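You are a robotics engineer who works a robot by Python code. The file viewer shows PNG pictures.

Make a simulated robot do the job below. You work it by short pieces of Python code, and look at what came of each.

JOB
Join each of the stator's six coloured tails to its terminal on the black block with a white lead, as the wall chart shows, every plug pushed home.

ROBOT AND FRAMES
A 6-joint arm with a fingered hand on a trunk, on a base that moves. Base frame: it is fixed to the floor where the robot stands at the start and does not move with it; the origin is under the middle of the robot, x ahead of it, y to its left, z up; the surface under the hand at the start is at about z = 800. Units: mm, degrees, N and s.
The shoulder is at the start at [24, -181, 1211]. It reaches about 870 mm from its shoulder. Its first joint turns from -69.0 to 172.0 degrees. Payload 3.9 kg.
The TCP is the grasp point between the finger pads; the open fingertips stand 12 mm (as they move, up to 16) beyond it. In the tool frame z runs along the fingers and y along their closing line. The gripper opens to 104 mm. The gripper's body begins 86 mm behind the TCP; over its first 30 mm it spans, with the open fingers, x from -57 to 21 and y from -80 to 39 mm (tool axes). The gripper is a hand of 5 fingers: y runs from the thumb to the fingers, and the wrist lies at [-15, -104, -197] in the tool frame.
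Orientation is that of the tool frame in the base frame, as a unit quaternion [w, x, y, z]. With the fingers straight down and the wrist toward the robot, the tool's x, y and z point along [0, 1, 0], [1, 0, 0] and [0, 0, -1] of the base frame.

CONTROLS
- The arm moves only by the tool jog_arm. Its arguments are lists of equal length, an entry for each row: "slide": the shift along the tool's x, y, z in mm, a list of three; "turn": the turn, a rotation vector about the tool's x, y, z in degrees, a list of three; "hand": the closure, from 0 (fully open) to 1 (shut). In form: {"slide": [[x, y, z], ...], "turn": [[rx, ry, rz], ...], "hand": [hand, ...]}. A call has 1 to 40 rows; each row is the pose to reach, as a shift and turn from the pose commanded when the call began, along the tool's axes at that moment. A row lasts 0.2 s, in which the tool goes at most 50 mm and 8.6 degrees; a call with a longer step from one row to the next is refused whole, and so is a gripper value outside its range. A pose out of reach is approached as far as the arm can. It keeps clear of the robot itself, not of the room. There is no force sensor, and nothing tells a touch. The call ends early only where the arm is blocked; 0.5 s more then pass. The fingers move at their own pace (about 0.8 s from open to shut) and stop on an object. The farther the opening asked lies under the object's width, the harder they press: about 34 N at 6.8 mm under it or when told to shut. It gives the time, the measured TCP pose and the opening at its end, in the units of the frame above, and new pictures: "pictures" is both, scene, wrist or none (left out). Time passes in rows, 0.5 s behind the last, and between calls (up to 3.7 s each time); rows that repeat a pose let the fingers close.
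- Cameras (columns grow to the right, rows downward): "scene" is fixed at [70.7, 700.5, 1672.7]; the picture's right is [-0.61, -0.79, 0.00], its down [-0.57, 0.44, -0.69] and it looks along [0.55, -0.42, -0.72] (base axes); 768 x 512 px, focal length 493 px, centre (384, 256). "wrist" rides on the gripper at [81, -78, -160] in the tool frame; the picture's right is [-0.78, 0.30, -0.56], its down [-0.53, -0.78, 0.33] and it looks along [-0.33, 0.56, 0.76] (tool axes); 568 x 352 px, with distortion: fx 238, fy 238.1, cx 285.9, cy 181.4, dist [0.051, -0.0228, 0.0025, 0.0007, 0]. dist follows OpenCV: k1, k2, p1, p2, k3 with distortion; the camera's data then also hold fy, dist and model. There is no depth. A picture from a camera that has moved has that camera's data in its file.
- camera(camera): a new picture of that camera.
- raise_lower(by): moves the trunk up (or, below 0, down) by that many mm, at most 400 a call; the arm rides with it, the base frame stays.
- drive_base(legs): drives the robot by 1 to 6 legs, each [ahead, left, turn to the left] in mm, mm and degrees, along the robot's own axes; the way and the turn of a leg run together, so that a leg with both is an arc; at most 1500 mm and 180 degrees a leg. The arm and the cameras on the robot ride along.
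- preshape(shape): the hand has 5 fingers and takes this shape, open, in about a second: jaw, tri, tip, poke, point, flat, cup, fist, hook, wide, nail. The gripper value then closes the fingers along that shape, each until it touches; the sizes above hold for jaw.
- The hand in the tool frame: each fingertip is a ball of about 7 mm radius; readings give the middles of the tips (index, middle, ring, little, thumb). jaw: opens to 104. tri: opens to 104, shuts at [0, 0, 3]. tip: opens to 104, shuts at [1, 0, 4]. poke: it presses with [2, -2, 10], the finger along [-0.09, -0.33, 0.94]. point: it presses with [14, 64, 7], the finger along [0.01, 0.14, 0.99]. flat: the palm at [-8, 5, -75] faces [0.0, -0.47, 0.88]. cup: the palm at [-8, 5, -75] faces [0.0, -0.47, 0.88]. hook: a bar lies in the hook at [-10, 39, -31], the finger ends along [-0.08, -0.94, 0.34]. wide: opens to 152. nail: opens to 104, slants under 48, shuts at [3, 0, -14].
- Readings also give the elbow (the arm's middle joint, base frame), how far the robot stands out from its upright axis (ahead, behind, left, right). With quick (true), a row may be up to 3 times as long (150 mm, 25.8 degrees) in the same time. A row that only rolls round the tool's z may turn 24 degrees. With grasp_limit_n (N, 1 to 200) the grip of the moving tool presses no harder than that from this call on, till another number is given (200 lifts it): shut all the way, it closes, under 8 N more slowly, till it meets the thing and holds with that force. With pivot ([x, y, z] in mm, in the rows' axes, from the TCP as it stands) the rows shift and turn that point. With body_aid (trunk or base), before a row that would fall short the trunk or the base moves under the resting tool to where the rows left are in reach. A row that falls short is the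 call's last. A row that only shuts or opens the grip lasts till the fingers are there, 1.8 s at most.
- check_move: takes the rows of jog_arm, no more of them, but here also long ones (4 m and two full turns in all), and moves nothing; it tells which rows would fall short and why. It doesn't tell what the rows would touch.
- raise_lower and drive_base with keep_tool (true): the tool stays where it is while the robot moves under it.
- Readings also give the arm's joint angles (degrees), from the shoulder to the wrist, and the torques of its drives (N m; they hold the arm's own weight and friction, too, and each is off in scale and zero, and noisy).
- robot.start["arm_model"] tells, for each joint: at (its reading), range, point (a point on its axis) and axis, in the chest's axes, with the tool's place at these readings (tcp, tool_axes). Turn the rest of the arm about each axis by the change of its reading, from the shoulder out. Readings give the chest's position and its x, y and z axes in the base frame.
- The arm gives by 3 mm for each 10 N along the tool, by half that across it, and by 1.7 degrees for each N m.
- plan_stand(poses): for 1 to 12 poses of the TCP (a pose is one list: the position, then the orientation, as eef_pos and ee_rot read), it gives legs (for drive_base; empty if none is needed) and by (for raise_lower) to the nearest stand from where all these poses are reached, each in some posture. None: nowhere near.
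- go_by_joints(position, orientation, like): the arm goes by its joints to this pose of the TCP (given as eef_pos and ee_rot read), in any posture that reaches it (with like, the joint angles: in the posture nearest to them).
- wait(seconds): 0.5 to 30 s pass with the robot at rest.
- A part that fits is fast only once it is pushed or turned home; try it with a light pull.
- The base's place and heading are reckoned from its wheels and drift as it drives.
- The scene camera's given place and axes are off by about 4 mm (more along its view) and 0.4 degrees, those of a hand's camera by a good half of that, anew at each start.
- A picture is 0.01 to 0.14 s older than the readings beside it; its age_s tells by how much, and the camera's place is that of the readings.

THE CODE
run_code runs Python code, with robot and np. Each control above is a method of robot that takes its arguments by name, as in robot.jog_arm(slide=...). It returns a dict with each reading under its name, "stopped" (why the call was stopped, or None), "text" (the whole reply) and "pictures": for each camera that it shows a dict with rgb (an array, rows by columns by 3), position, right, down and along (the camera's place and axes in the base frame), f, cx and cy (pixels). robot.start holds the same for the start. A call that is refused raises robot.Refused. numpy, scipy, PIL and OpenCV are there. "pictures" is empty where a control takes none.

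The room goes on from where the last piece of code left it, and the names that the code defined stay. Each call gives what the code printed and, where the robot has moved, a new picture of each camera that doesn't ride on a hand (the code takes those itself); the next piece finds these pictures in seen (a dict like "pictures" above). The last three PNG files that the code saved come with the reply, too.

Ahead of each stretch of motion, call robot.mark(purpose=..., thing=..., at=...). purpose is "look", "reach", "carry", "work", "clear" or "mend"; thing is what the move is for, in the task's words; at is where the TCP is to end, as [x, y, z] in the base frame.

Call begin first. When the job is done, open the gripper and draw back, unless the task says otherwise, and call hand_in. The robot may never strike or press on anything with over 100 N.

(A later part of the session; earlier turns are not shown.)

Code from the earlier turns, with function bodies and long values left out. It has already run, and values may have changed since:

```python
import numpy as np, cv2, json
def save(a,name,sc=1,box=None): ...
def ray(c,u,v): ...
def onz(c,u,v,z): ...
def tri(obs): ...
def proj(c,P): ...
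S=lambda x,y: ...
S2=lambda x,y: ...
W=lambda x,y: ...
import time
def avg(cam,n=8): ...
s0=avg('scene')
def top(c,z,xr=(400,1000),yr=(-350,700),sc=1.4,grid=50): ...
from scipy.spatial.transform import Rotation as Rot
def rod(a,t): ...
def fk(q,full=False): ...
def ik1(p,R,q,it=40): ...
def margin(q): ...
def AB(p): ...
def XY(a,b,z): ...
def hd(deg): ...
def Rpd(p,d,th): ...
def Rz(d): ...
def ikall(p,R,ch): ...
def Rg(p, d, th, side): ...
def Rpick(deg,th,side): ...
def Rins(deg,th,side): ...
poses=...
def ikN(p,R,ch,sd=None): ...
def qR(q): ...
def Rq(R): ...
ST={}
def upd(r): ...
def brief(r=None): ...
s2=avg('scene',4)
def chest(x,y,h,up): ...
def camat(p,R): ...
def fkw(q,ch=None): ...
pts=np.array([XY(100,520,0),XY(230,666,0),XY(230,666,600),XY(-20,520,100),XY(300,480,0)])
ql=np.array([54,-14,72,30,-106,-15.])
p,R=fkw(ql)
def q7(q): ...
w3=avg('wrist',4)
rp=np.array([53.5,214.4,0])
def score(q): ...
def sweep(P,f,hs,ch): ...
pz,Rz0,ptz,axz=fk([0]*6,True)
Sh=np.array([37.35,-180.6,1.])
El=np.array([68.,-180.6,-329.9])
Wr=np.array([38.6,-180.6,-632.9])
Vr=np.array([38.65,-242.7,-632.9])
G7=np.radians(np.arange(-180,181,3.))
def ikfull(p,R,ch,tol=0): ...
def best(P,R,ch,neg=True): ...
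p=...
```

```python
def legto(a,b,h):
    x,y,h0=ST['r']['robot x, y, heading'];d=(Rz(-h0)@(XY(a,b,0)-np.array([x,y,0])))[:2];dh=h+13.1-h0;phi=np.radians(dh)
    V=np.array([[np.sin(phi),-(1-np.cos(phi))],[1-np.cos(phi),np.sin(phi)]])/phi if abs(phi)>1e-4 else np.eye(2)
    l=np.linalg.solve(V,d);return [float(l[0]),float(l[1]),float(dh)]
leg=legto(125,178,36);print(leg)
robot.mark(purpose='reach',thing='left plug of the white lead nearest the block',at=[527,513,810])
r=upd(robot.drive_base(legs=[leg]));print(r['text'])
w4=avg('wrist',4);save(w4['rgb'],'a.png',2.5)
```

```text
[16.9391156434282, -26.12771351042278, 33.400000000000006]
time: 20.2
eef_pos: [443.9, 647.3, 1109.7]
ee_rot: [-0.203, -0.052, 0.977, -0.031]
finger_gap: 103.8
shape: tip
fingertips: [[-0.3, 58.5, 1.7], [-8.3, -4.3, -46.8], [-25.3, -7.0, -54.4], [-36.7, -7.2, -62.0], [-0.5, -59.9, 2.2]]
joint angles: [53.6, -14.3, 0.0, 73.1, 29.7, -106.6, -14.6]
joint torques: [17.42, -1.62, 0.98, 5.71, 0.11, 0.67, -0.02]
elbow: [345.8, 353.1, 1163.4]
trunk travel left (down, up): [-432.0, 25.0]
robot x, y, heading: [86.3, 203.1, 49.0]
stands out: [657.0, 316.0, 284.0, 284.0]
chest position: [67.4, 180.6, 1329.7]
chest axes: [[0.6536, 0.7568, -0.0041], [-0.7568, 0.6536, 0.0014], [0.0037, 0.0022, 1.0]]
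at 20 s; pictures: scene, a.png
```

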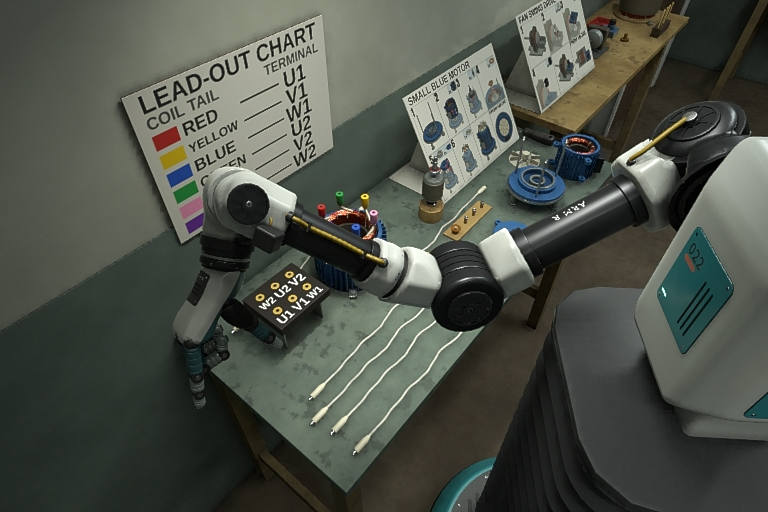

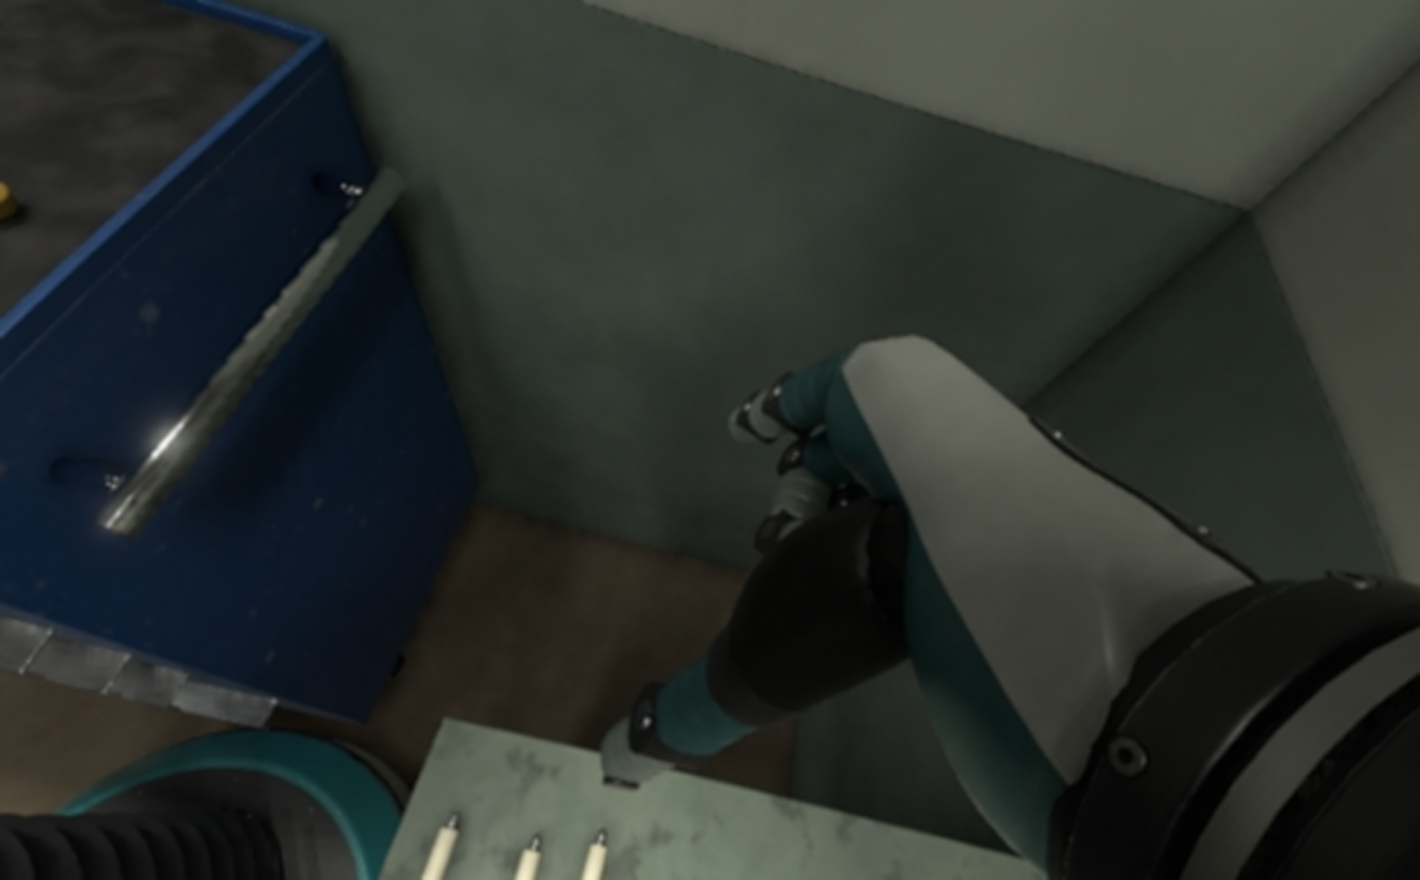

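```python
from scipy.ndimage import gaussian_filter1d
ST['hand']=0.
def plan(wps,v=30.,w=6.5,blend=0.9,p0=None,R0=None,h0=None):
    # wps: (p,R,hand[,speed]) ; returns list of (p,R,hand) rows, eased at both ends and blended at corners
    P=[ST['p'] if p0 is None else p0];Rr=[ST['R'] if R0 is None else R0];H=[ST['hand'] if h0 is None else h0];T=[0.]
    for wp_ in wps:
        p,R,h=wp_[:3];vv=wp_[3] if len(wp_)>3 else v
        R=Rr[-1] if R is None else R;h=H[-1] if h is None else h;p=P[-1] if p is None else np.array(p,float)
        T.append(T[-1]+max(np.linalg.norm(p-P[-1])/vv,np.degrees(Rot.from_matrix(Rr[-1].T@R).magnitude())/w,.3));P.append(p);Rr.append(R);H.append(h)
    n=int(np.ceil(T[-1]+3*blend));T=np.array(T)*(n-3*blend)/T[-1]+1.5*blend
    tt=np.arange(-60,n*10+61)/10.;tc=np.clip(tt,T[0],T[-1])
    from scipy.spatial.transform import Slerp
    qs=Slerp(T,Rot.from_matrix(np.array(Rr)))(tc).as_quat()
    for i in range(1,len(qs)):
        if qs[i]@qs[i-1]<0:qs[i]*=-1
    X=np.column_stack([np.interp(tc,T,np.array(P)[:,k]) for k in range(3)]+[qs,np.interp(tc,T,H)])
    k=np.hanning(int(30*blend)+1) if blend>.1 else np.ones(1);k/=k.sum()
    X=np.column_stack([np.convolve(X[:,j],k,'same') for j in range(8)])
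    rows=[(X[60+10*i,:3],Rot.from_quat(X[60+10*i,3:7]).as_matrix(),float(np.clip(X[60+10*i,7],0,1))) for i in range(1,n+1)]
    rows[-1]=(P[-1],Rr[-1],H[-1]);return rows
def track(rows,q=None,ch=None,verbose=True):
    q=ST['q'] if q is None else q;ch=ch or ST['ch'];Q=[];bad=0;jump=0
    for p,R,h in rows:
        q2,e=ik1(ch[1].T@(p-ch[0]),ch[1].T@R,q,30);bad=max(bad,e);jump=max(jump,np.abs(q2-q).max());q=q2;Q.append(q)
    Q=np.array(Q);m=np.array([margin(q) for q in Q]).min(0)
    if verbose:print('rows',len(rows),'err',round(bad,1),'maxstep',round(jump,1),'margin',m,'min|q6|',np.abs(Q[:,4]).min().round(),'minq4',Q[:,2].min().round(),'end',Q[-1])
    return Q,bad<1 and m.min()>0 and jump<25
def args(rows,p0,R0):
    return dict(slide=[(R0.T@(p-p0)).tolist() for p,R,h in rows],turn=[np.degrees(Rot.from_matrix(R0.T@R).as_rotvec()).tolist() for p,R,h in rows],hand=[float(h) for p,R,h in rows])
def run(rows,p0=None,R0=None,**kw):
    p0=ST['p'] if p0 is None else p0;R0=ST['R'] if R0 is None else R0
    while rows:
        part,rows=rows[:40],rows[40:]
        r=upd(robot.jog_arm(**args(part,p0,R0),**kw));p0,R0,ST['hand']=part[-1]
        ST['cp'],ST['cR']=p0,R0
        if r['stopped']:print(r['text']);break
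    brief();print('  miss',ST['p']-p0,np.degrees(Rot.from_matrix(ST['R']@R0.T).as_rotvec()));return r
def go(wps,v=30.,w=6.5,blend=.9,force=False,**kw):
    rows=plan(wps,v,w,blend);Q,ok=track(rows)
    if not ok and not force:raise RuntimeError('path not ok')
    return run(rows,**kw)
def mark(pu,th_,at): robot.mark(purpose=pu,thing=th_,at=[round(float(x),1) for x in at])
SHOTS=[]
def shot(n=3):
    c=avg('wrist',n);c['p']=ST['p'].copy();c['R']=ST['R'].copy();c['tips']=ST['r']['fingertips'];SHOTS.append(c);c['id']=len(SHOTS)-1;return c
C3=lambda x,y:(295+(x+.5)/12-.5,370+(y+.5)/12-.5)
for n,f,t in[('L4',(205,318),(360,160)),('L3',(228,617),(385,450)),('L2',(470,728),(622,560)),('L1',(735,972),(888,788))]:
    a_,b_=AB(onz(s0,*C3(*f),807)),AB(onz(s0,*C3(*t),807));print(n,a_,b_,np.linalg.norm(a_-b_))
TH=38
Ph=XY(622,385,905)
mark('reach','left plug of the white lead nearest the block',XY(622,390,810))
go([(XY(610,420,1000),Rpick(110,30,1),.5),(Ph,Rpick(90,TH,1),.68)])
c=shot();save(c['rgb'],'a.png',2.5)
```

```text
L4 [627.7 399.1 807. ] [628.3 363.3 807. ] 35.85461464087989
L3 [589.2 432.2 807. ] [589.8 397.1 807. ] 35.141907375661724
L2 [548.3 421.4 807. ] [548.8 386.9 807. ] 34.509285076950306
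L1 [492.6 423.6 807. ] [493.4 388.1 807. ] 35.42553274898221
rows 16 err 0 maxstep 7.9 margin [ 69.5   7.1  36.6 134.3   8.9 126.8] min|q6| 53.0 minq4 73.0 end [  3.5 -14.  101.   -8.7 -53.4  45.2]
t 22.1 stopped None pos [473.4, 592.8, 1050.3] AB [ 595.4  470.1 1050.3] gap 74.0 tips [-0.3, 37.7, 4.9] [-0.2, -38.8, 4.0] 
  q [31.5, -13.7, 0.0, 99.2, 15.5, -95.5, 6.2] tq [13.73, -0.91, 0.56, 5.97, 0.15, 0.8, -0.03] chest [67.4, 178.9, 1330.5]
  miss [-45.2  76.8 145.3] [-9.3 -6.9 49. ]
at 22 s; pictures: scene, a.png
```

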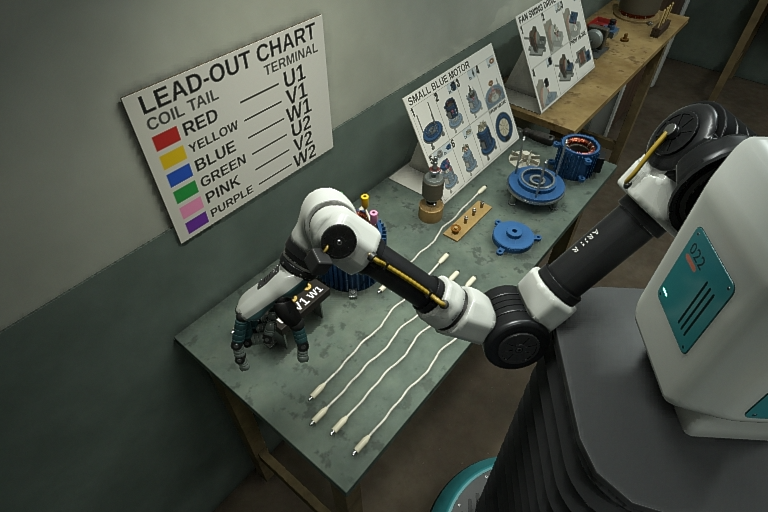

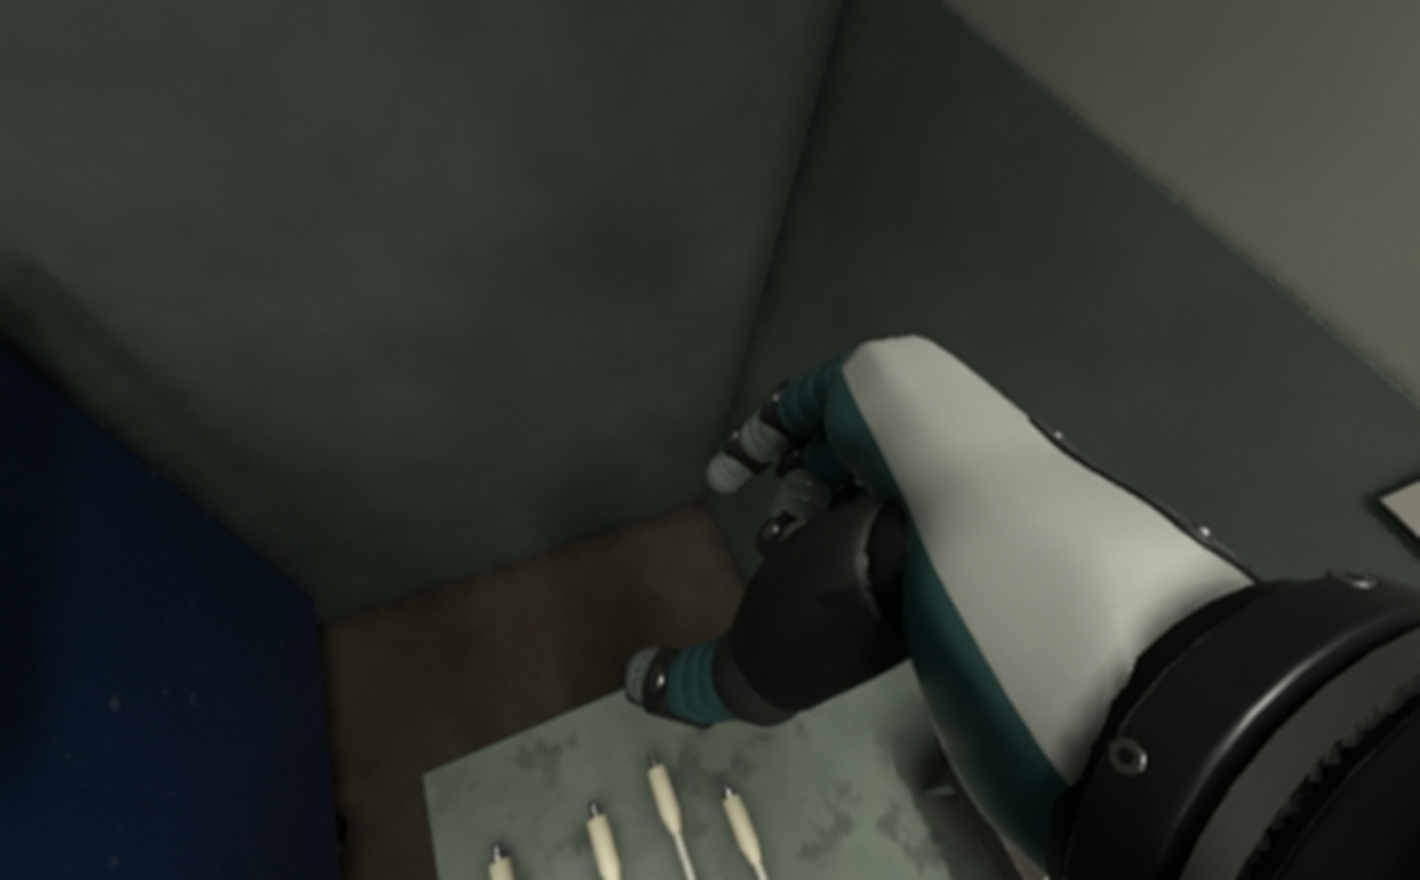

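```python
print(ST['r']['text']); print([k for k in ST['r']])
rows=plan([(Ph,Rpick(90,TH,1),.68)],h0=.3);track(rows)
print(robot.check_move(**args(rows,ST['p'],ST['R']))['text'])
```

```text
time: 22.1
eef_pos: [473.4, 592.8, 1050.3]
ee_rot: [-0.225, 0.234, 0.944, 0.054]
finger_gap: 74.0
shape: tip
fingertips: [[-0.3, 37.7, 4.9], [-9.8, -4.0, -48.5], [-24.8, -6.7, -55.2], [-36.5, -8.1, -62.4], [-0.2, -38.8, 4.0]]
joint angles: [31.5, -13.7, 0.0, 99.2, 15.5, -95.5, 6.2]
joint torques: [13.73, -0.91, 0.56, 5.97, 0.15, 0.8, -0.03]
elbow: [294.2, 289.8, 1071.0]
out of reach, approached as far as the arm can: row 7 (row 7: the arm would meet the robot's body; short by 4.0 mm and 2.0 degrees)
joints allow a turn about the tool's z of: [0.0, -100.0]
trunk travel left (down, up): [-432.0, 25.0]
robot x, y, heading: [86.3, 203.1, 49.0]
stands out: [606.0, 316.0, 284.0, 284.0]
chest position: [67.4, 178.9, 1330.5]
chest axes: [[0.6537, 0.7568, -0.0034], [-0.7568, 0.6537, 0.0013], [0.0031, 0.0017, 1.0]]
['stopped', 'text', 'time', 'eef_pos', 'ee_rot', 'finger_gap', 'shape', 'fingertips', 'joint angles', 'joint torques', 'elbow', 'out of reach, approached as far as the arm can', "joints allow a turn about the tool's z of", 'trunk travel left (down, up)', 'robot x, y, heading', 'stands out', 'chest position', 'chest axes', 'pictures']
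rows 11 err 0 maxstep 6.3 margin [ 69.7   8.9  39.1 148.7  20.2 126.7] min|q6| 53.0 minq4 99.0 end [  3.7 -14.1 100.6  -8.9 -53.1  45.3]
would fall short: row 2, 3, 4, 5, 6, 7, 8, 9, 10, 11 (row 2: the arm would meet the robot's body; short by 12.0 mm and 3.0 degrees; the last pose is in reach with the trunk moved by -200.0 mm; with body_aid the robot looks for a place from which the rows are in reach)
fingertips at the last pose, as now bent (base frame): [[555.0, 527.0, 901.0], [524.0, 479.0, 937.0], [525.0, 461.0, 934.0], [527.0, 449.0, 932.0], [481.0, 509.0, 902.0]]
at 22 s; pictures: scene
```

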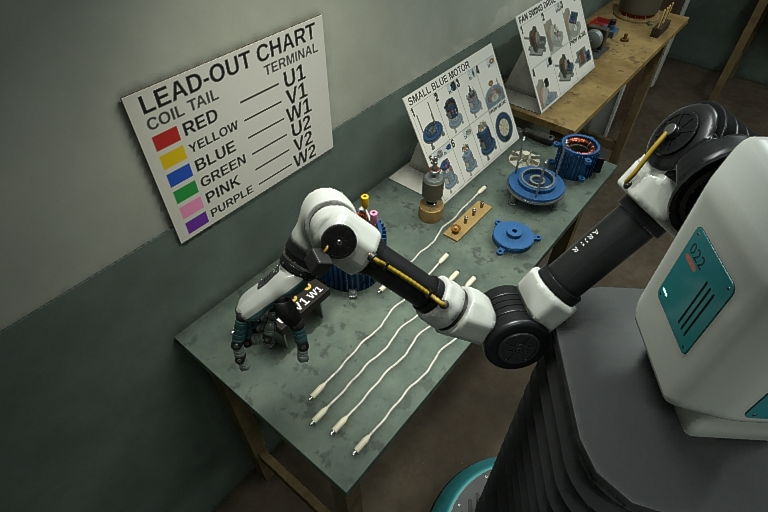

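```python
import re
def chk(rows):
    r=robot.check_move(**args(rows,ST['p'],ST['R']));return r
def jrows(qs):
    d=ST['p']-fkw(ST['q'])[0]
    return [(fkw(q)[0]+d,fkw(q)[1],.3) for q in qs]
q0=ST['q'].copy()
t0=time.time()
for j4 in (70,100):
  for j2 in (-20,-15,-10,-5,0,5,10,20,30,45):
    qa=np.array([45,j2,j4,0,-60,20.]);j1s=np.arange(42,-45,-3.)
    qs=[q0+(qa-q0)*t for t in np.linspace(.2,1,5)]+[np.array([j,j2,j4,0,-60,20.]) for j in j1s]
    tx=chk(jrows(qs))['text'];m=re.search(r'fall short: row (\d+)',tx)
    k=int(m.group(1)) if m else None
    print(j4,j2,None if k is None else (qs[k-1][0].round(),fk(qs[k-1],True)[2][2].round()),tx[tx.find('('):][:60] if m else '')
print(time.time()-t0)
```

```text
70 -20 (np.float64(34.0), array([ 242.,  -95., -246.])) (row 1: the arm would meet the robot's body; short by 33.0 m
70 -15 (np.float64(33.0), array([ 237.,  -95., -250.])) (row 9: the arm would meet the robot's body; short by 32.0 m
70 -10 (np.float64(18.0), array([ 167., -123., -299.])) (row 14: the arm would meet the robot's body; short by 14.0 
70 -5 (np.float64(6.0), array([ 102., -152., -324.])) (row 18: the arm would meet the robot's body; short by 20.0 
70 0 (np.float64(-3.0), array([  51., -181., -331.])) (row 21: the arm would meet the robot's body; short by 28.0 
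70 5 None 
70 10 None 
70 20 None 
70 30 None 
70 45 None 
100 -20 (np.float64(34.0), array([ 242.,  -95., -246.])) (row 1: the arm would meet the robot's body; short by 43.0 m
100 -15 (np.float64(33.0), array([ 237.,  -95., -250.])) (row 9: the arm would meet the robot's body; short by 24.0 m
100 -10 (np.float64(18.0), array([ 167., -123., -299.])) (row 14: the arm would meet the robot's body; short by 28.0 
100 -5 (np.float64(6.0), array([ 102., -152., -324.])) (row 18: the arm would meet the robot's body; short by 15.0 
100 0 (np.float64(-3.0), array([  51., -181., -331.])) (row 21: the arm would meet the robot's body; short by 25.0 
100 5 None 
100 10 None 
100 20 None 
100 30 None 
100 45 None 
20.879159212112427
at 22 s; pictures: scene
```

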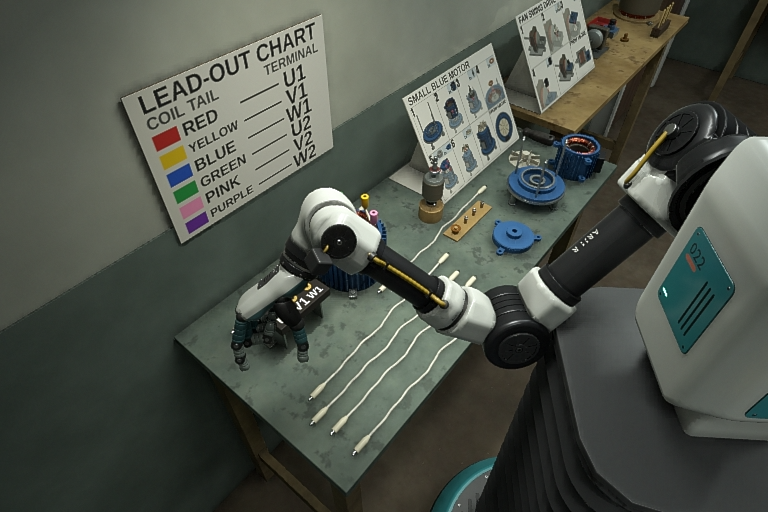

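```python
def bodym(q): return 99. if q[1]>12 else max((q[0]+2.4*q[1]+2)/2.6 if q[1]<3 else -99,q[1]-3)
def best(P,R,ch,neg=True):
    b=(-99,None)
    for q in ikfull(P,R,ch):
        if neg and (q[4]>0 or abs(q[3])>110):continue
        s_=int(min(margin(q).min(),abs(q[4])-8,q[2]-20,bodym(q)*1.5))
        if s_>b[0]:b=(s_,q)
    return b
def tests(ch):
    o={}
    for n,P in[('L4',(628,383)),('L3',(590,416)),('L2',(548,405)),('L1',(493,407)),('L1d',(530,300)),('L5',(620,130))]:o[n]=best(XY(*P,810),Rpick(90,38,1),ch)[0]
    o['L6']=best(XY(870,378,810),Rpick(90,10,1),ch)[0]
    for n,P,u in[('R4',(640,0),-105),('R1',(493,-30),-90),('R2',(560,30),-115)]:o[n]=best(XY(*P,810),Rpick(u,38,-1),ch)[0]
    for n,P,h in[('W2',(821,339),-30),('U1',(770,339),-30),('V2',(821,259),0),('W1',(770,259),-20)]:o[n]=best(XY(*P,925),Rins(h,38,1),ch)[0]
    for n,P,h in[('green',(840,70),15),('purple',(790,155),0),('blue',(742,126),10),('pink',(742,70),15),('yel',(790,43),30),('yel45',(790,43),45)]:o[n]=best(XY(*P,1015),Rins(h,38,-1),ch)[0]
    return o
res=[];t0=time.time()
for up in (-50,0,60,115):
  for a in (-30,10,50,90,130):
    for b in (130,185):
      for h in (30,36,42,48,54,60):
        p=XY(a,b,0);sc=tests(chest(p[0],p[1],h+13.1,up))
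        res.append((sum(max(-25,min(x,8)) for k,x in sc.items() if k not in('L6','L1')),up,a,b,h,sc))
res.sort(key=lambda r:-r[0])
for r_ in res[:16]:print(r_)
print(time.time()-t0)
```

```text
(126, 0, -30, 185, 36, {'L4': 1, 'L3': 11, 'L2': 3, 'L1': -11, 'L1d': 8, 'L5': 28, 'L6': -99, 'R4': 27, 'R1': 23, 'R2': 13, 'W2': 2, 'U1': 24, 'V2': 37, 'W1': 36, 'green': 39, 'purple': 32, 'blue': 29, 'pink': 30, 'yel': 47, 'yel45': 48})
(125, -50, -30, 185, 36, {'L4': 2, 'L3': 12, 'L2': 3, 'L1': -12, 'L1d': 10, 'L5': 27, 'L6': -99, 'R4': 20, 'R1': 14, 'R2': 6, 'W2': 2, 'U1': 24, 'V2': 44, 'W1': 37, 'green': 42, 'purple': 28, 'blue': 24, 'pink': 24, 'yel': 40, 'yel45': 51})
(120, -50, -30, 130, 42, {'L4': 3, 'L3': 15, 'L2': 6, 'L1': -9, 'L1d': 8, 'L5': 25, 'L6': -99, 'R4': 15, 'R1': 9, 'R2': 1, 'W2': 5, 'U1': 1, 'V2': 45, 'W1': 39, 'green': 38, 'purple': 25, 'blue': 21, 'pink': 20, 'yel': 36, 'yel45': 47})
(120, 115, 10, 185, 42, {'L4': 4, 'L3': 9, 'L2': 1, 'L1': -10, 'L1d': 7, 'L5': 12, 'L6': -99, 'R4': 37, 'R1': 38, 'R2': 23, 'W2': 0, 'U1': 4, 'V2': 27, 'W1': 27, 'green': 36, 'purple': 26, 'blue': 33, 'pink': 32, 'yel': 35, 'yel45': 31})
(119, 60, 10, 130, 42, {'L4': 15, 'L3': 5, 'L2': -3, 'L1': -16, 'L1d': 2, 'L5': 23, 'L6': -99, 'R4': 27, 'R1': 28, 'R2': 12, 'W2': 3, 'U1': 24, 'V2': 34, 'W1': 35, 'green': 43, 'purple': 12, 'blue': 28, 'pink': 29, 'yel': 44, 'yel45': 45})
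(117, 0, 10, 185, 36, {'L4': 14, 'L3': 2, 'L2': -6, 'L1': -23, 'L1d': 1, 'L5': 24, 'L6': -99, 'R4': 22, 'R1': 22, 'R2': 9, 'W2': 25, 'U1': 22, 'V2': 45, 'W1': 35, 'green': 40, 'purple': 11, 'blue': 24, 'pink': 25, 'yel': 42, 'yel45': 44})
(117, 60, 10, 185, 36, {'L4': 13, 'L3': 2, 'L2': -5, 'L1': -19, 'L1d': 0, 'L5': 24, 'L6': -99, 'R4': 32, 'R1': 33, 'R2': 13, 'W2': 12, 'U1': 22, 'V2': 36, 'W1': 11, 'green': 46, 'purple': 10, 'blue': 31, 'pink': 33, 'yel': 50, 'yel45': 42})
(115, 0, 10, 130, 42, {'L4': 16, 'L3': 5, 'L2': -4, 'L1': -20, 'L1d': 3, 'L5': 25, 'L6': -99, 'R4': 17, 'R1': 18, 'R2': 5, 'W2': 2, 'U1': 24, 'V2': 43, 'W1': 36, 'green': 35, 'purple': 23, 'blue': 21, 'pink': 20, 'yel': 37, 'yel45': 33})
(112, -50, -30, 185, 30, {'L4': 15, 'L3': 4, 'L2': -5, 'L1': -21, 'L1d': 8, 'L5': 40, 'L6': -99, 'R4': 24, 'R1': 19, 'R2': 9, 'W2': 3, 'U1': 17, 'V2': 36, 'W1': 4, 'green': 36, 'purple': 2, 'blue': 8, 'pink': 29, 'yel': 42, 'yel45': 49})
(111, -50, 10, 185, 36, {'L4': 16, 'L3': 2, 'L2': -7, 'L1': -25, 'L1d': 2, 'L5': 18, 'L6': -99, 'R4': 15, 'R1': 13, 'R2': 2, 'W2': 25, 'U1': 21, 'V2': 47, 'W1': 36, 'green': 34, 'purple': 12, 'blue': 19, 'pink': 18, 'yel': 35, 'yel45': 40})
(106, 60, -30, 185, 48, {'L4': 32, 'L3': 11, 'L2': 7, 'L1': 3, 'L1d': 32, 'L5': 4, 'L6': -99, 'R4': 30, 'R1': 28, 'R2': 13, 'W2': 14, 'U1': 33, 'V2': 30, 'W1': 33, 'green': 38, 'purple': 30, 'blue': 26, 'pink': 23, 'yel': 11, 'yel45': -99})
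(106, 115, -30, 185, 48, {'L4': 21, 'L3': 8, 'L2': 5, 'L1': 3, 'L1d': 23, 'L5': 6, 'L6': -99, 'R4': 35, 'R1': 37, 'R2': 23, 'W2': -99, 'U1': 21, 'V2': 24, 'W1': 23, 'green': 33, 'purple': 23, 'blue': 29, 'pink': 24, 'yel': 26, 'yel45': 22})
(105, 0, -30, 185, 42, {'L4': 13, 'L3': 2, 'L2': 11, 'L1': -3, 'L1d': 31, 'L5': 13, 'L6': -99, 'R4': 23, 'R1': 20, 'R2': 8, 'W2': 12, 'U1': 9, 'V2': 40, 'W1': 44, 'green': 43, 'purple': 28, 'blue': 24, 'pink': 26, 'yel': 42, 'yel45': -99})
(105, 60, -30, 130, 48, {'L4': 11, 'L3': 2, 'L2': 12, 'L1': 0, 'L1d': 36, 'L5': 15, 'L6': -99, 'R4': 28, 'R1': 25, 'R2': 13, 'W2': -99, 'U1': 11, 'V2': 30, 'W1': 33, 'green': 39, 'purple': 27, 'blue': 27, 'pink': 29, 'yel': 35, 'yel45': 27})
(104, 60, -30, 185, 42, {'L4': 10, 'L3': 1, 'L2': 9, 'L1': -2, 'L1d': 36, 'L5': 16, 'L6': -99, 'R4': 33, 'R1': 30, 'R2': 17, 'W2': -99, 'U1': 8, 'V2': 32, 'W1': 33, 'green': 38, 'purple': 31, 'blue': 31, 'pink': 34, 'yel': 43, 'yel45': 35})
(104, 60, 10, 130, 48, {'L4': 7, 'L3': 11, 'L2': 3, 'L1': -10, 'L1d': 8, 'L5': 14, 'L6': -99, 'R4': 23, 'R1': 24, 'R2': 9, 'W2': 12, 'U1': 7, 'V2': 32, 'W1': 38, 'green': 38, 'purple': 24, 'blue': 22, 'pink': 23, 'yel': 23, 'yel45': -99})
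6.982762813568115
at 22 s; pictures: none, as the robot has not moved
```

```python
PS={}
for n,P in[('L4',(628,383)),('L3',(590,416)),('L2',(548,405)),('L1',(493,407)),('L1d',(530,300)),('L5',(620,130))]:PS[n]=(XY(*P,810),Rpick(90,38,1))
PS['L3up']=(XY(600,400,900),Rpick(90,38,1))
for n,P,u in[('R4',(640,0),-105),('R1',(493,-30),-90),('R2',(560,30),-115)]:PS[n]=(XY(*P,810),Rpick(u,38,-1))
for n,P,h in[('W2',(821,339),-30),('U1',(770,339),-30),('V2',(821,259),0),('W1',(770,259),-20)]:PS[n]=(XY(*P,925),Rins(h,38,1))
for n,P,h in[('green',(840,70),15),('red',(840,126),15),('purple',(790,155),0),('blue',(742,126),10),('pink',(742,70),15),('yel',(790,43),30),('yel45',(790,43),45)]:PS[n]=(XY(*P,1015),Rins(h,38,-1))
p=XY(10,180,0);ch=chest(p[0],p[1],55,60);QS={n:best(*PS[n],ch)[1] for n in PS}
for n in QS:print(n,QS[n])
def tests2(ch):
    o={}
    for n,(P,R) in PS.items():
        q,e=ik1(ch[1].T@(P-ch[0]),ch[1].T@R,QS[n],20)
        o[n]=-30 if e>1 else int(min(margin(q).min(),abs(q[4])-8,(q[2]-20)/2,bodym(q)*1.5))
    return o
res=[]
for up in (0,30,60,90,115):
  for a in (-40,-20,0,20,40):
      for h in (38,41,44,47,50):
        p=XY(a,182,0);sc=tests2(chest(p[0],p[1],h+13.1,up))
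        res.append((sum(max(-25,min(x,8)) for k,x in sc.items()),up,a,h,sc))
res.sort(key=lambda r:-r[0])
for r_ in res[:12]:print(r_)
```

```text
L4 [ 15.4   6.7  80.5   4.9 -43.3  54.5]
L3 [ 14.   -0.3  82.7  -3.2 -44.1  56.1]
L2 [  7.1  -3.6  91.2  -6.2 -45.8  55.9]
L1 [  0.5 -11.   98.2 -12.1 -45.9  53.8]
L1d [ -7.9   9.2 106.1   3.6 -45.6  59.5]
L5 [-20.7  46.4  97.1  28.5 -22.7  72.3]
L3up [ 15.6   2.9  97.6   0.4 -60.7  55.6]
R4 [  9.1  25.5  76.  -25.6 -86.9  41.8]
R1 [-25.9  26.1 111.6 -27.9 -85.5  44.1]
R2 [   5.    17.9   85.4  -31.9 -100.8   47.8]
W2 [ 46.3   8.5  43.2 -29.  -34.8 -23.6]
U1 [ 36.1   5.7  62.1 -28.2 -43.8 -26.5]
V2 [ 31.5  28.7  70.1  39.7 -43.  -81.2]
W1 [ 23.9  18.5  81.1  -1.2 -45.8 -43.8]
green [ 27.7  34.2  72.8 -22.3 -71.3 129.3]
red [ 34.2  26.4  67.6 -30.5 -71.6 128.7]
purple [ 37.4  16.9  66.2 -44.7 -86.6 138.2]
blue [ 21.1  22.9  90.9 -34.6 -88.3 130.4]
pink [  9.3  37.3  99.6 -19.5 -86.2 135. ]
yel [  0.3  54.7  95.4  -1.5 -65.1 137.4]
yel45 [-23.4  78.6  94.6   4.3 -40.7 158.5]
(148, 60, -20, 44, {'L4': 12, 'L3': 2, 'L2': 9, 'L1': -3, 'L1d': 35, 'L5': 12, 'L3up': 9, 'R4': 24, 'R1': 29, 'R2': 15, 'W2': 5, 'U1': 10, 'V2': 20, 'W1': 27, 'green': 22, 'red': 19, 'purple': 19, 'blue': 28, 'pink': 31, 'yel': 34, 'yel45': 25})
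(146, 0, -40, 41, {'L4': 11, 'L3': 1, 'L2': 11, 'L1': -2, 'L1d': 34, 'L5': 18, 'L3up': 7, 'R4': 25, 'R1': 21, 'R2': 10, 'W2': 5, 'U1': 7, 'V2': 19, 'W1': 28, 'green': 20, 'red': 17, 'purple': 17, 'blue': 26, 'pink': 28, 'yel': 33, 'yel45': 34})
(146, 30, -40, 44, {'L4': 28, 'L3': 5, 'L2': 2, 'L1': 1, 'L1d': 38, 'L5': 13, 'L3up': 13, 'R4': 25, 'R1': 25, 'R2': 12, 'W2': 4, 'U1': 12, 'V2': 19, 'W1': 27, 'green': 20, 'red': 17, 'purple': 18, 'blue': 27, 'pink': 30, 'yel': 33, 'yel45': 6})
(145, 0, -20, 41, {'L4': 9, 'L3': 15, 'L2': 7, 'L1': -7, 'L1d': 31, 'L5': 15, 'L3up': 4, 'R4': 22, 'R1': 20, 'R2': 8, 'W2': 9, 'U1': 5, 'V2': 24, 'W1': 30, 'green': 24, 'red': 21, 'purple': 21, 'blue': 23, 'pink': 25, 'yel': 36, 'yel45': 27})
(144, 90, 0, 44, {'L4': 9, 'L3': 12, 'L2': 5, 'L1': -7, 'L1d': 13, 'L5': 11, 'L3up': 5, 'R4': 24, 'R1': 33, 'R2': 18, 'W2': 5, 'U1': 8, 'V2': 21, 'W1': 27, 'green': 23, 'red': 20, 'purple': 20, 'blue': 29, 'pink': 31, 'yel': 31, 'yel45': 23})
(142, 30, -20, 41, {'L4': 8, 'L3': 14, 'L2': 6, 'L1': -7, 'L1d': 36, 'L5': 17, 'L3up': 3, 'R4': 26, 'R1': 25, 'R2': 12, 'W2': 7, 'U1': 5, 'V2': 21, 'W1': 28, 'green': 22, 'red': 20, 'purple': 19, 'blue': 27, 'pink': 29, 'yel': 35, 'yel45': 35})
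(139, 90, -20, 44, {'L4': 11, 'L3': 2, 'L2': 9, 'L1': -2, 'L1d': 30, 'L5': 12, 'L3up': 8, 'R4': 21, 'R1': 34, 'R2': 20, 'W2': -5, 'U1': 10, 'V2': 16, 'W1': 24, 'green': 19, 'red': 17, 'purple': 17, 'blue': 30, 'pink': 33, 'yel': 32, 'yel45': 31})
(137, 30, -40, 41, {'L4': 10, 'L3': 0, 'L2': 10, 'L1': -2, 'L1d': 37, 'L5': 19, 'L3up': 6, 'R4': 23, 'R1': 26, 'R2': 14, 'W2': -2, 'U1': 7, 'V2': 16, 'W1': 25, 'green': 18, 'red': 15, 'purple': 16, 'blue': 30, 'pink': 32, 'yel': 32, 'yel45': 32})
(137, 115, 0, 44, {'L4': 8, 'L3': 13, 'L2': 5, 'L1': -6, 'L1d': 11, 'L5': 10, 'L3up': 4, 'R4': 20, 'R1': 37, 'R2': 22, 'W2': -2, 'U1': 8, 'V2': 18, 'W1': 24, 'green': 21, 'red': 18, 'purple': 18, 'blue': 31, 'pink': 30, 'yel': 32, 'yel45': 30})
(135, 60, -20, 41, {'L4': 7, 'L3': 14, 'L2': 6, 'L1': -6, 'L1d': 12, 'L5': 18, 'L3up': 3, 'R4': 23, 'R1': 30, 'R2': 17, 'W2': 0, 'U1': 5, 'V2': 18, 'W1': 26, 'green': 20, 'red': 17, 'purple': 17, 'blue': 31, 'pink': 33, 'yel': 33, 'yel45': 33})
(131, 90, -20, 47, {'L4': 25, 'L3': 6, 'L2': 3, 'L1': 0, 'L1d': 29, 'L5': 7, 'L3up': 35, 'R4': 22, 'R1': 32, 'R2': 18, 'W2': 1, 'U1': 15, 'V2': 18, 'W1': 25, 'green': 21, 'red': 18, 'purple': 19, 'blue': 29, 'pink': 26, 'yel': 24, 'yel45': -6})
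(129, 115, 20, 44, {'L4': 6, 'L3': 9, 'L2': 1, 'L1': -11, 'L1d': 8, 'L5': 9, 'L3up': 1, 'R4': 23, 'R1': 37, 'R2': 20, 'W2': 6, 'U1': 6, 'V2': 22, 'W1': 27, 'green': 24, 'red': 22, 'purple': 21, 'blue': 30, 'pink': 29, 'yel': 27, 'yel45': 20})
at 22 s; pictures: none, as the robot has not moved
```

```python
def bodym(q): return max((q[0]+2.4*q[1]+2)/2.6,q[1]-3)
leg=legto(-5,180,44);print(leg)
mark('reach','left plug of the white lead nearest the block',XY(622,390,810))
r=upd(robot.drive_base(legs=[leg]));print(r['stopped'],r['robot x, y, heading'])
r=upd(robot.raise_lower(by=-50));print(r['text'])
ST['hand']=.3
def run(rows,p0=None,R0=None,**kw):
    p0=ST['p'] if p0 is None else p0;R0=ST['R'] if R0 is None else R0
    while rows:
        part,rows=rows[:40],rows[40:]
        r=upd(robot.jog_arm(**args(part,p0,R0),**kw));p0,R0,ST['hand']=part[-1]
        ST['cp'],ST['cR']=p0,R0
        if r['stopped'] or any('out of reach' in k for k in r):print(r['text']);break
    brief();print('  miss',ST['p']-p0,np.degrees(Rot.from_matrix(ST['R']@R0.T).as_rotvec()));return r
def go(wps,v=30.,w=6.5,blend=.9,dry=False,**kw):
    rows=plan(wps,v,w,blend);Q,ok=track(rows)
    rr=rows if len(rows)<=40 else rows[1::2]+rows[-1:]
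    tx=chk(rr)['text'];short='fall short' in tx and 'would fall short:' in tx
    if short or dry:print(tx)
    if dry:return rows,Q
    if short or not ok:raise RuntimeError('path not ok')
    return run(rows,**kw)
_=go([(Ph,Rpick(90,TH,1),.68),(XY(628,383,810),None,None),(XY(628,383,960),None,None),(XY(740,300,1000),Rins(-30,TH,1),None),(XY(821,299,925),None,None)],dry=True)
```

```text
[-102.52292979128924, 88.1534071998125, 8.100000000000001]
None [-49.6, 173.8, 56.9]
time: 25.4
eef_pos: [284.0, 616.6, 1000.2]
ee_rot: [-0.229, 0.168, 0.958, 0.039]
finger_gap: 75.4
shape: tip
fingertips: [[-0.3, 44.1, 4.2], [-9.4, -4.5, -46.8], [-24.8, -6.7, -55.2], [-37.1, -7.8, -61.8], [0.4, -45.9, 2.6]]
joint angles: [31.7, -14.0, 0.0, 100.0, 15.3, -95.8, 6.0]
joint torques: [13.16, -0.87, 0.21, 5.65, 0.1, 0.96, -0.1]
elbow: [148.0, 289.8, 1018.8]
trunk travel left (down, up): [-382.0, 75.0]
robot x, y, heading: [-49.4, 173.8, 56.9]
stands out: [610.0, 294.0, 284.0, 284.0]
chest position: [-59.4, 153.6, 1281.2]
chest axes: [[0.5431, 0.8395, -0.0163], [-0.8396, 0.5432, 0.0012], [0.0099, 0.013, 0.9999]]
rows 40 err 0 maxstep 10.5 margin [ 81.8   9.4  41.2 142.7  19.9 113.3] min|q6| 34.0 minq4 46.0 end [ 42.7  14.9  45.5 -21.3 -33.7 -26.9]
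every row is in reach
fingertips at the last pose, as now bent (base frame): [[749.0, 518.0, 923.0], [702.0, 482.0, 962.0], [704.0, 478.0, 980.0], [706.0, 476.0, 993.0], [722.0, 433.0, 924.0]]
at 25 s; pictures: scene
```

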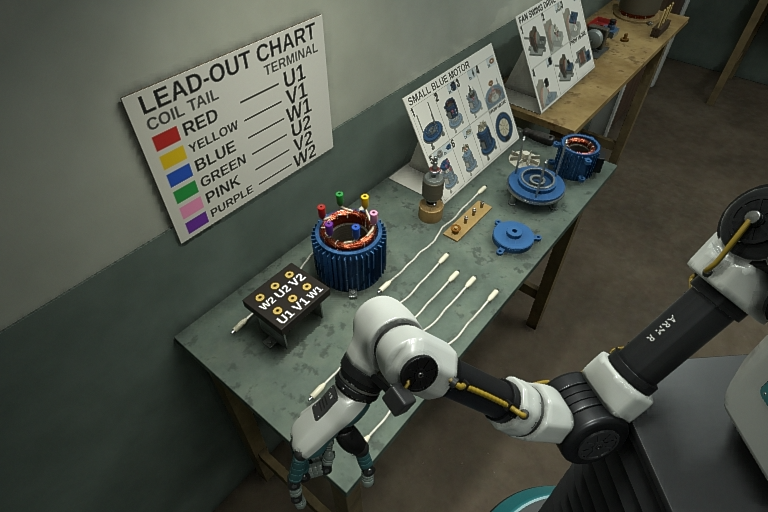

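```python
c=shot(2)
Ph=XY(622,385,880)
go([(XY(600,400,940),Rpick(100,35,1),.6),(Ph,Rpick(90,TH,1),.68)])
c=shot();save(c['rgb'],'a.png',2.5)
```

```text
rows 13 err 0 maxstep 6.1 margin [ 81.9   9.4  40.9 146.2  19.9 114.1] min|q6| 53.0 minq4 89.0 end [ 15.9  11.   89.1   6.5 -53.4  57.9]
t 28.4 stopped None pos [519.0, 513.7, 879.6] AB [621.9 382.7 879.6] gap 36.1 tips [1.0, 23.6, 3.9] [0.6, -25.1, 2.9] 
  q [15.5, 11.1, 0.0, 90.1, 6.4, -53.8, 58.1] tq [11.33, 5.53, 0.75, 7.39, -0.87, 1.18, -0.06] chest [-58.1, 151.1, 1281.5]
  miss [ 0.4 -2.3 -0.4] [ 0.1  0.1 -0.1]
at 28 s; pictures: scene, a.png
```

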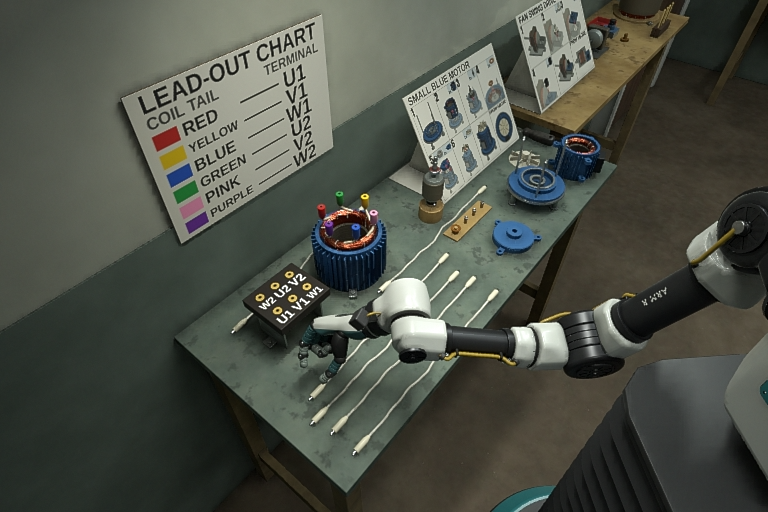

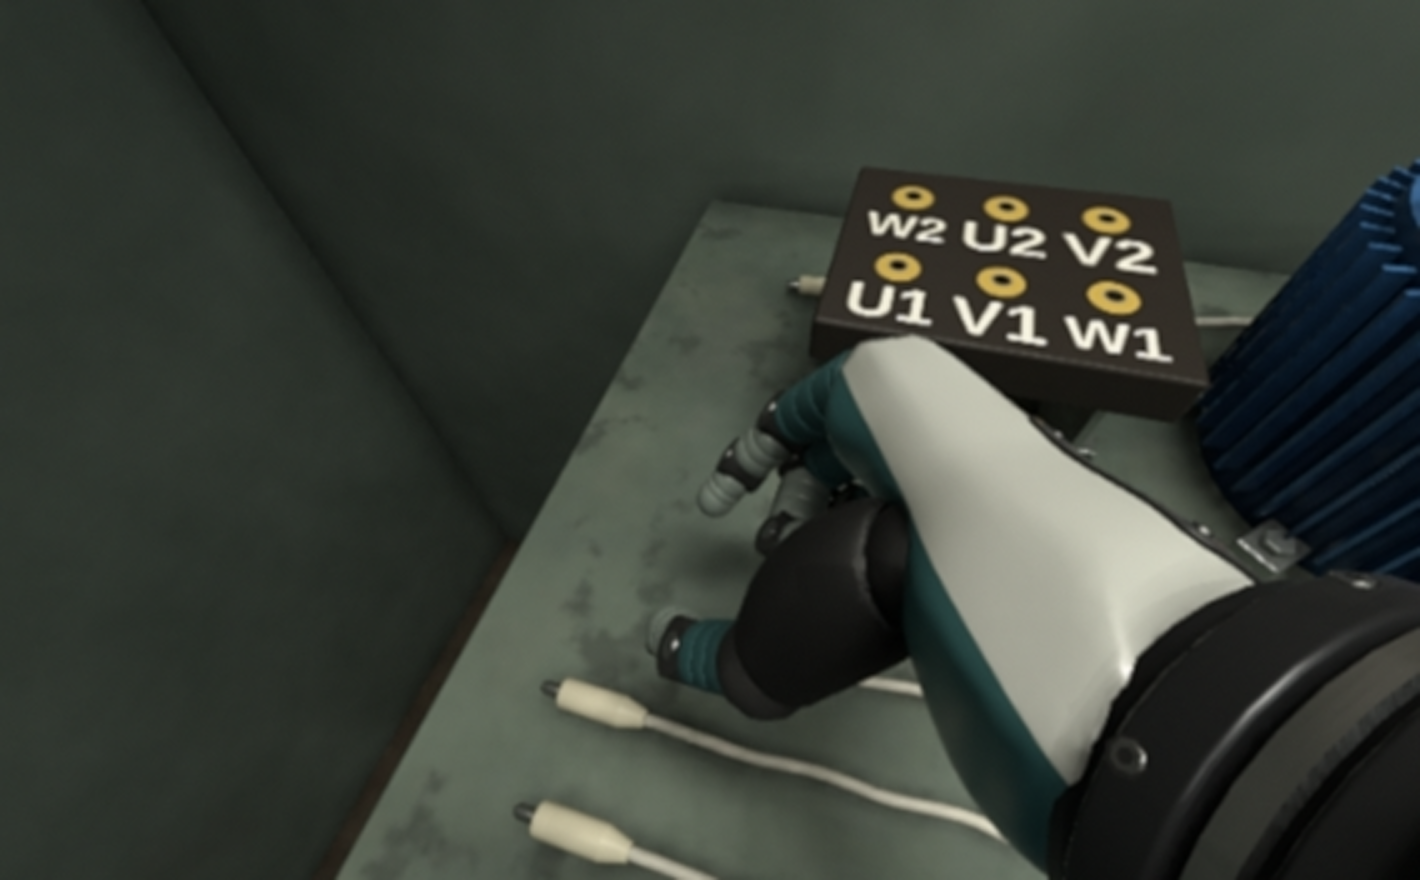

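```python
c=SHOTS[-1];c8=avg('wrist',8);c['rgb']=c8['rgb'];c['fl']=c8['fl']
save(c['rgb'],'a.png',9,(315,55,490,175))
save(c['rgb'],'b.png',10,(195,180,320,352))
save(SHOTS[-2]['rgb'],'c.png',2)
```

```text
at 28 s; pictures: a.png, b.png, c.png
```

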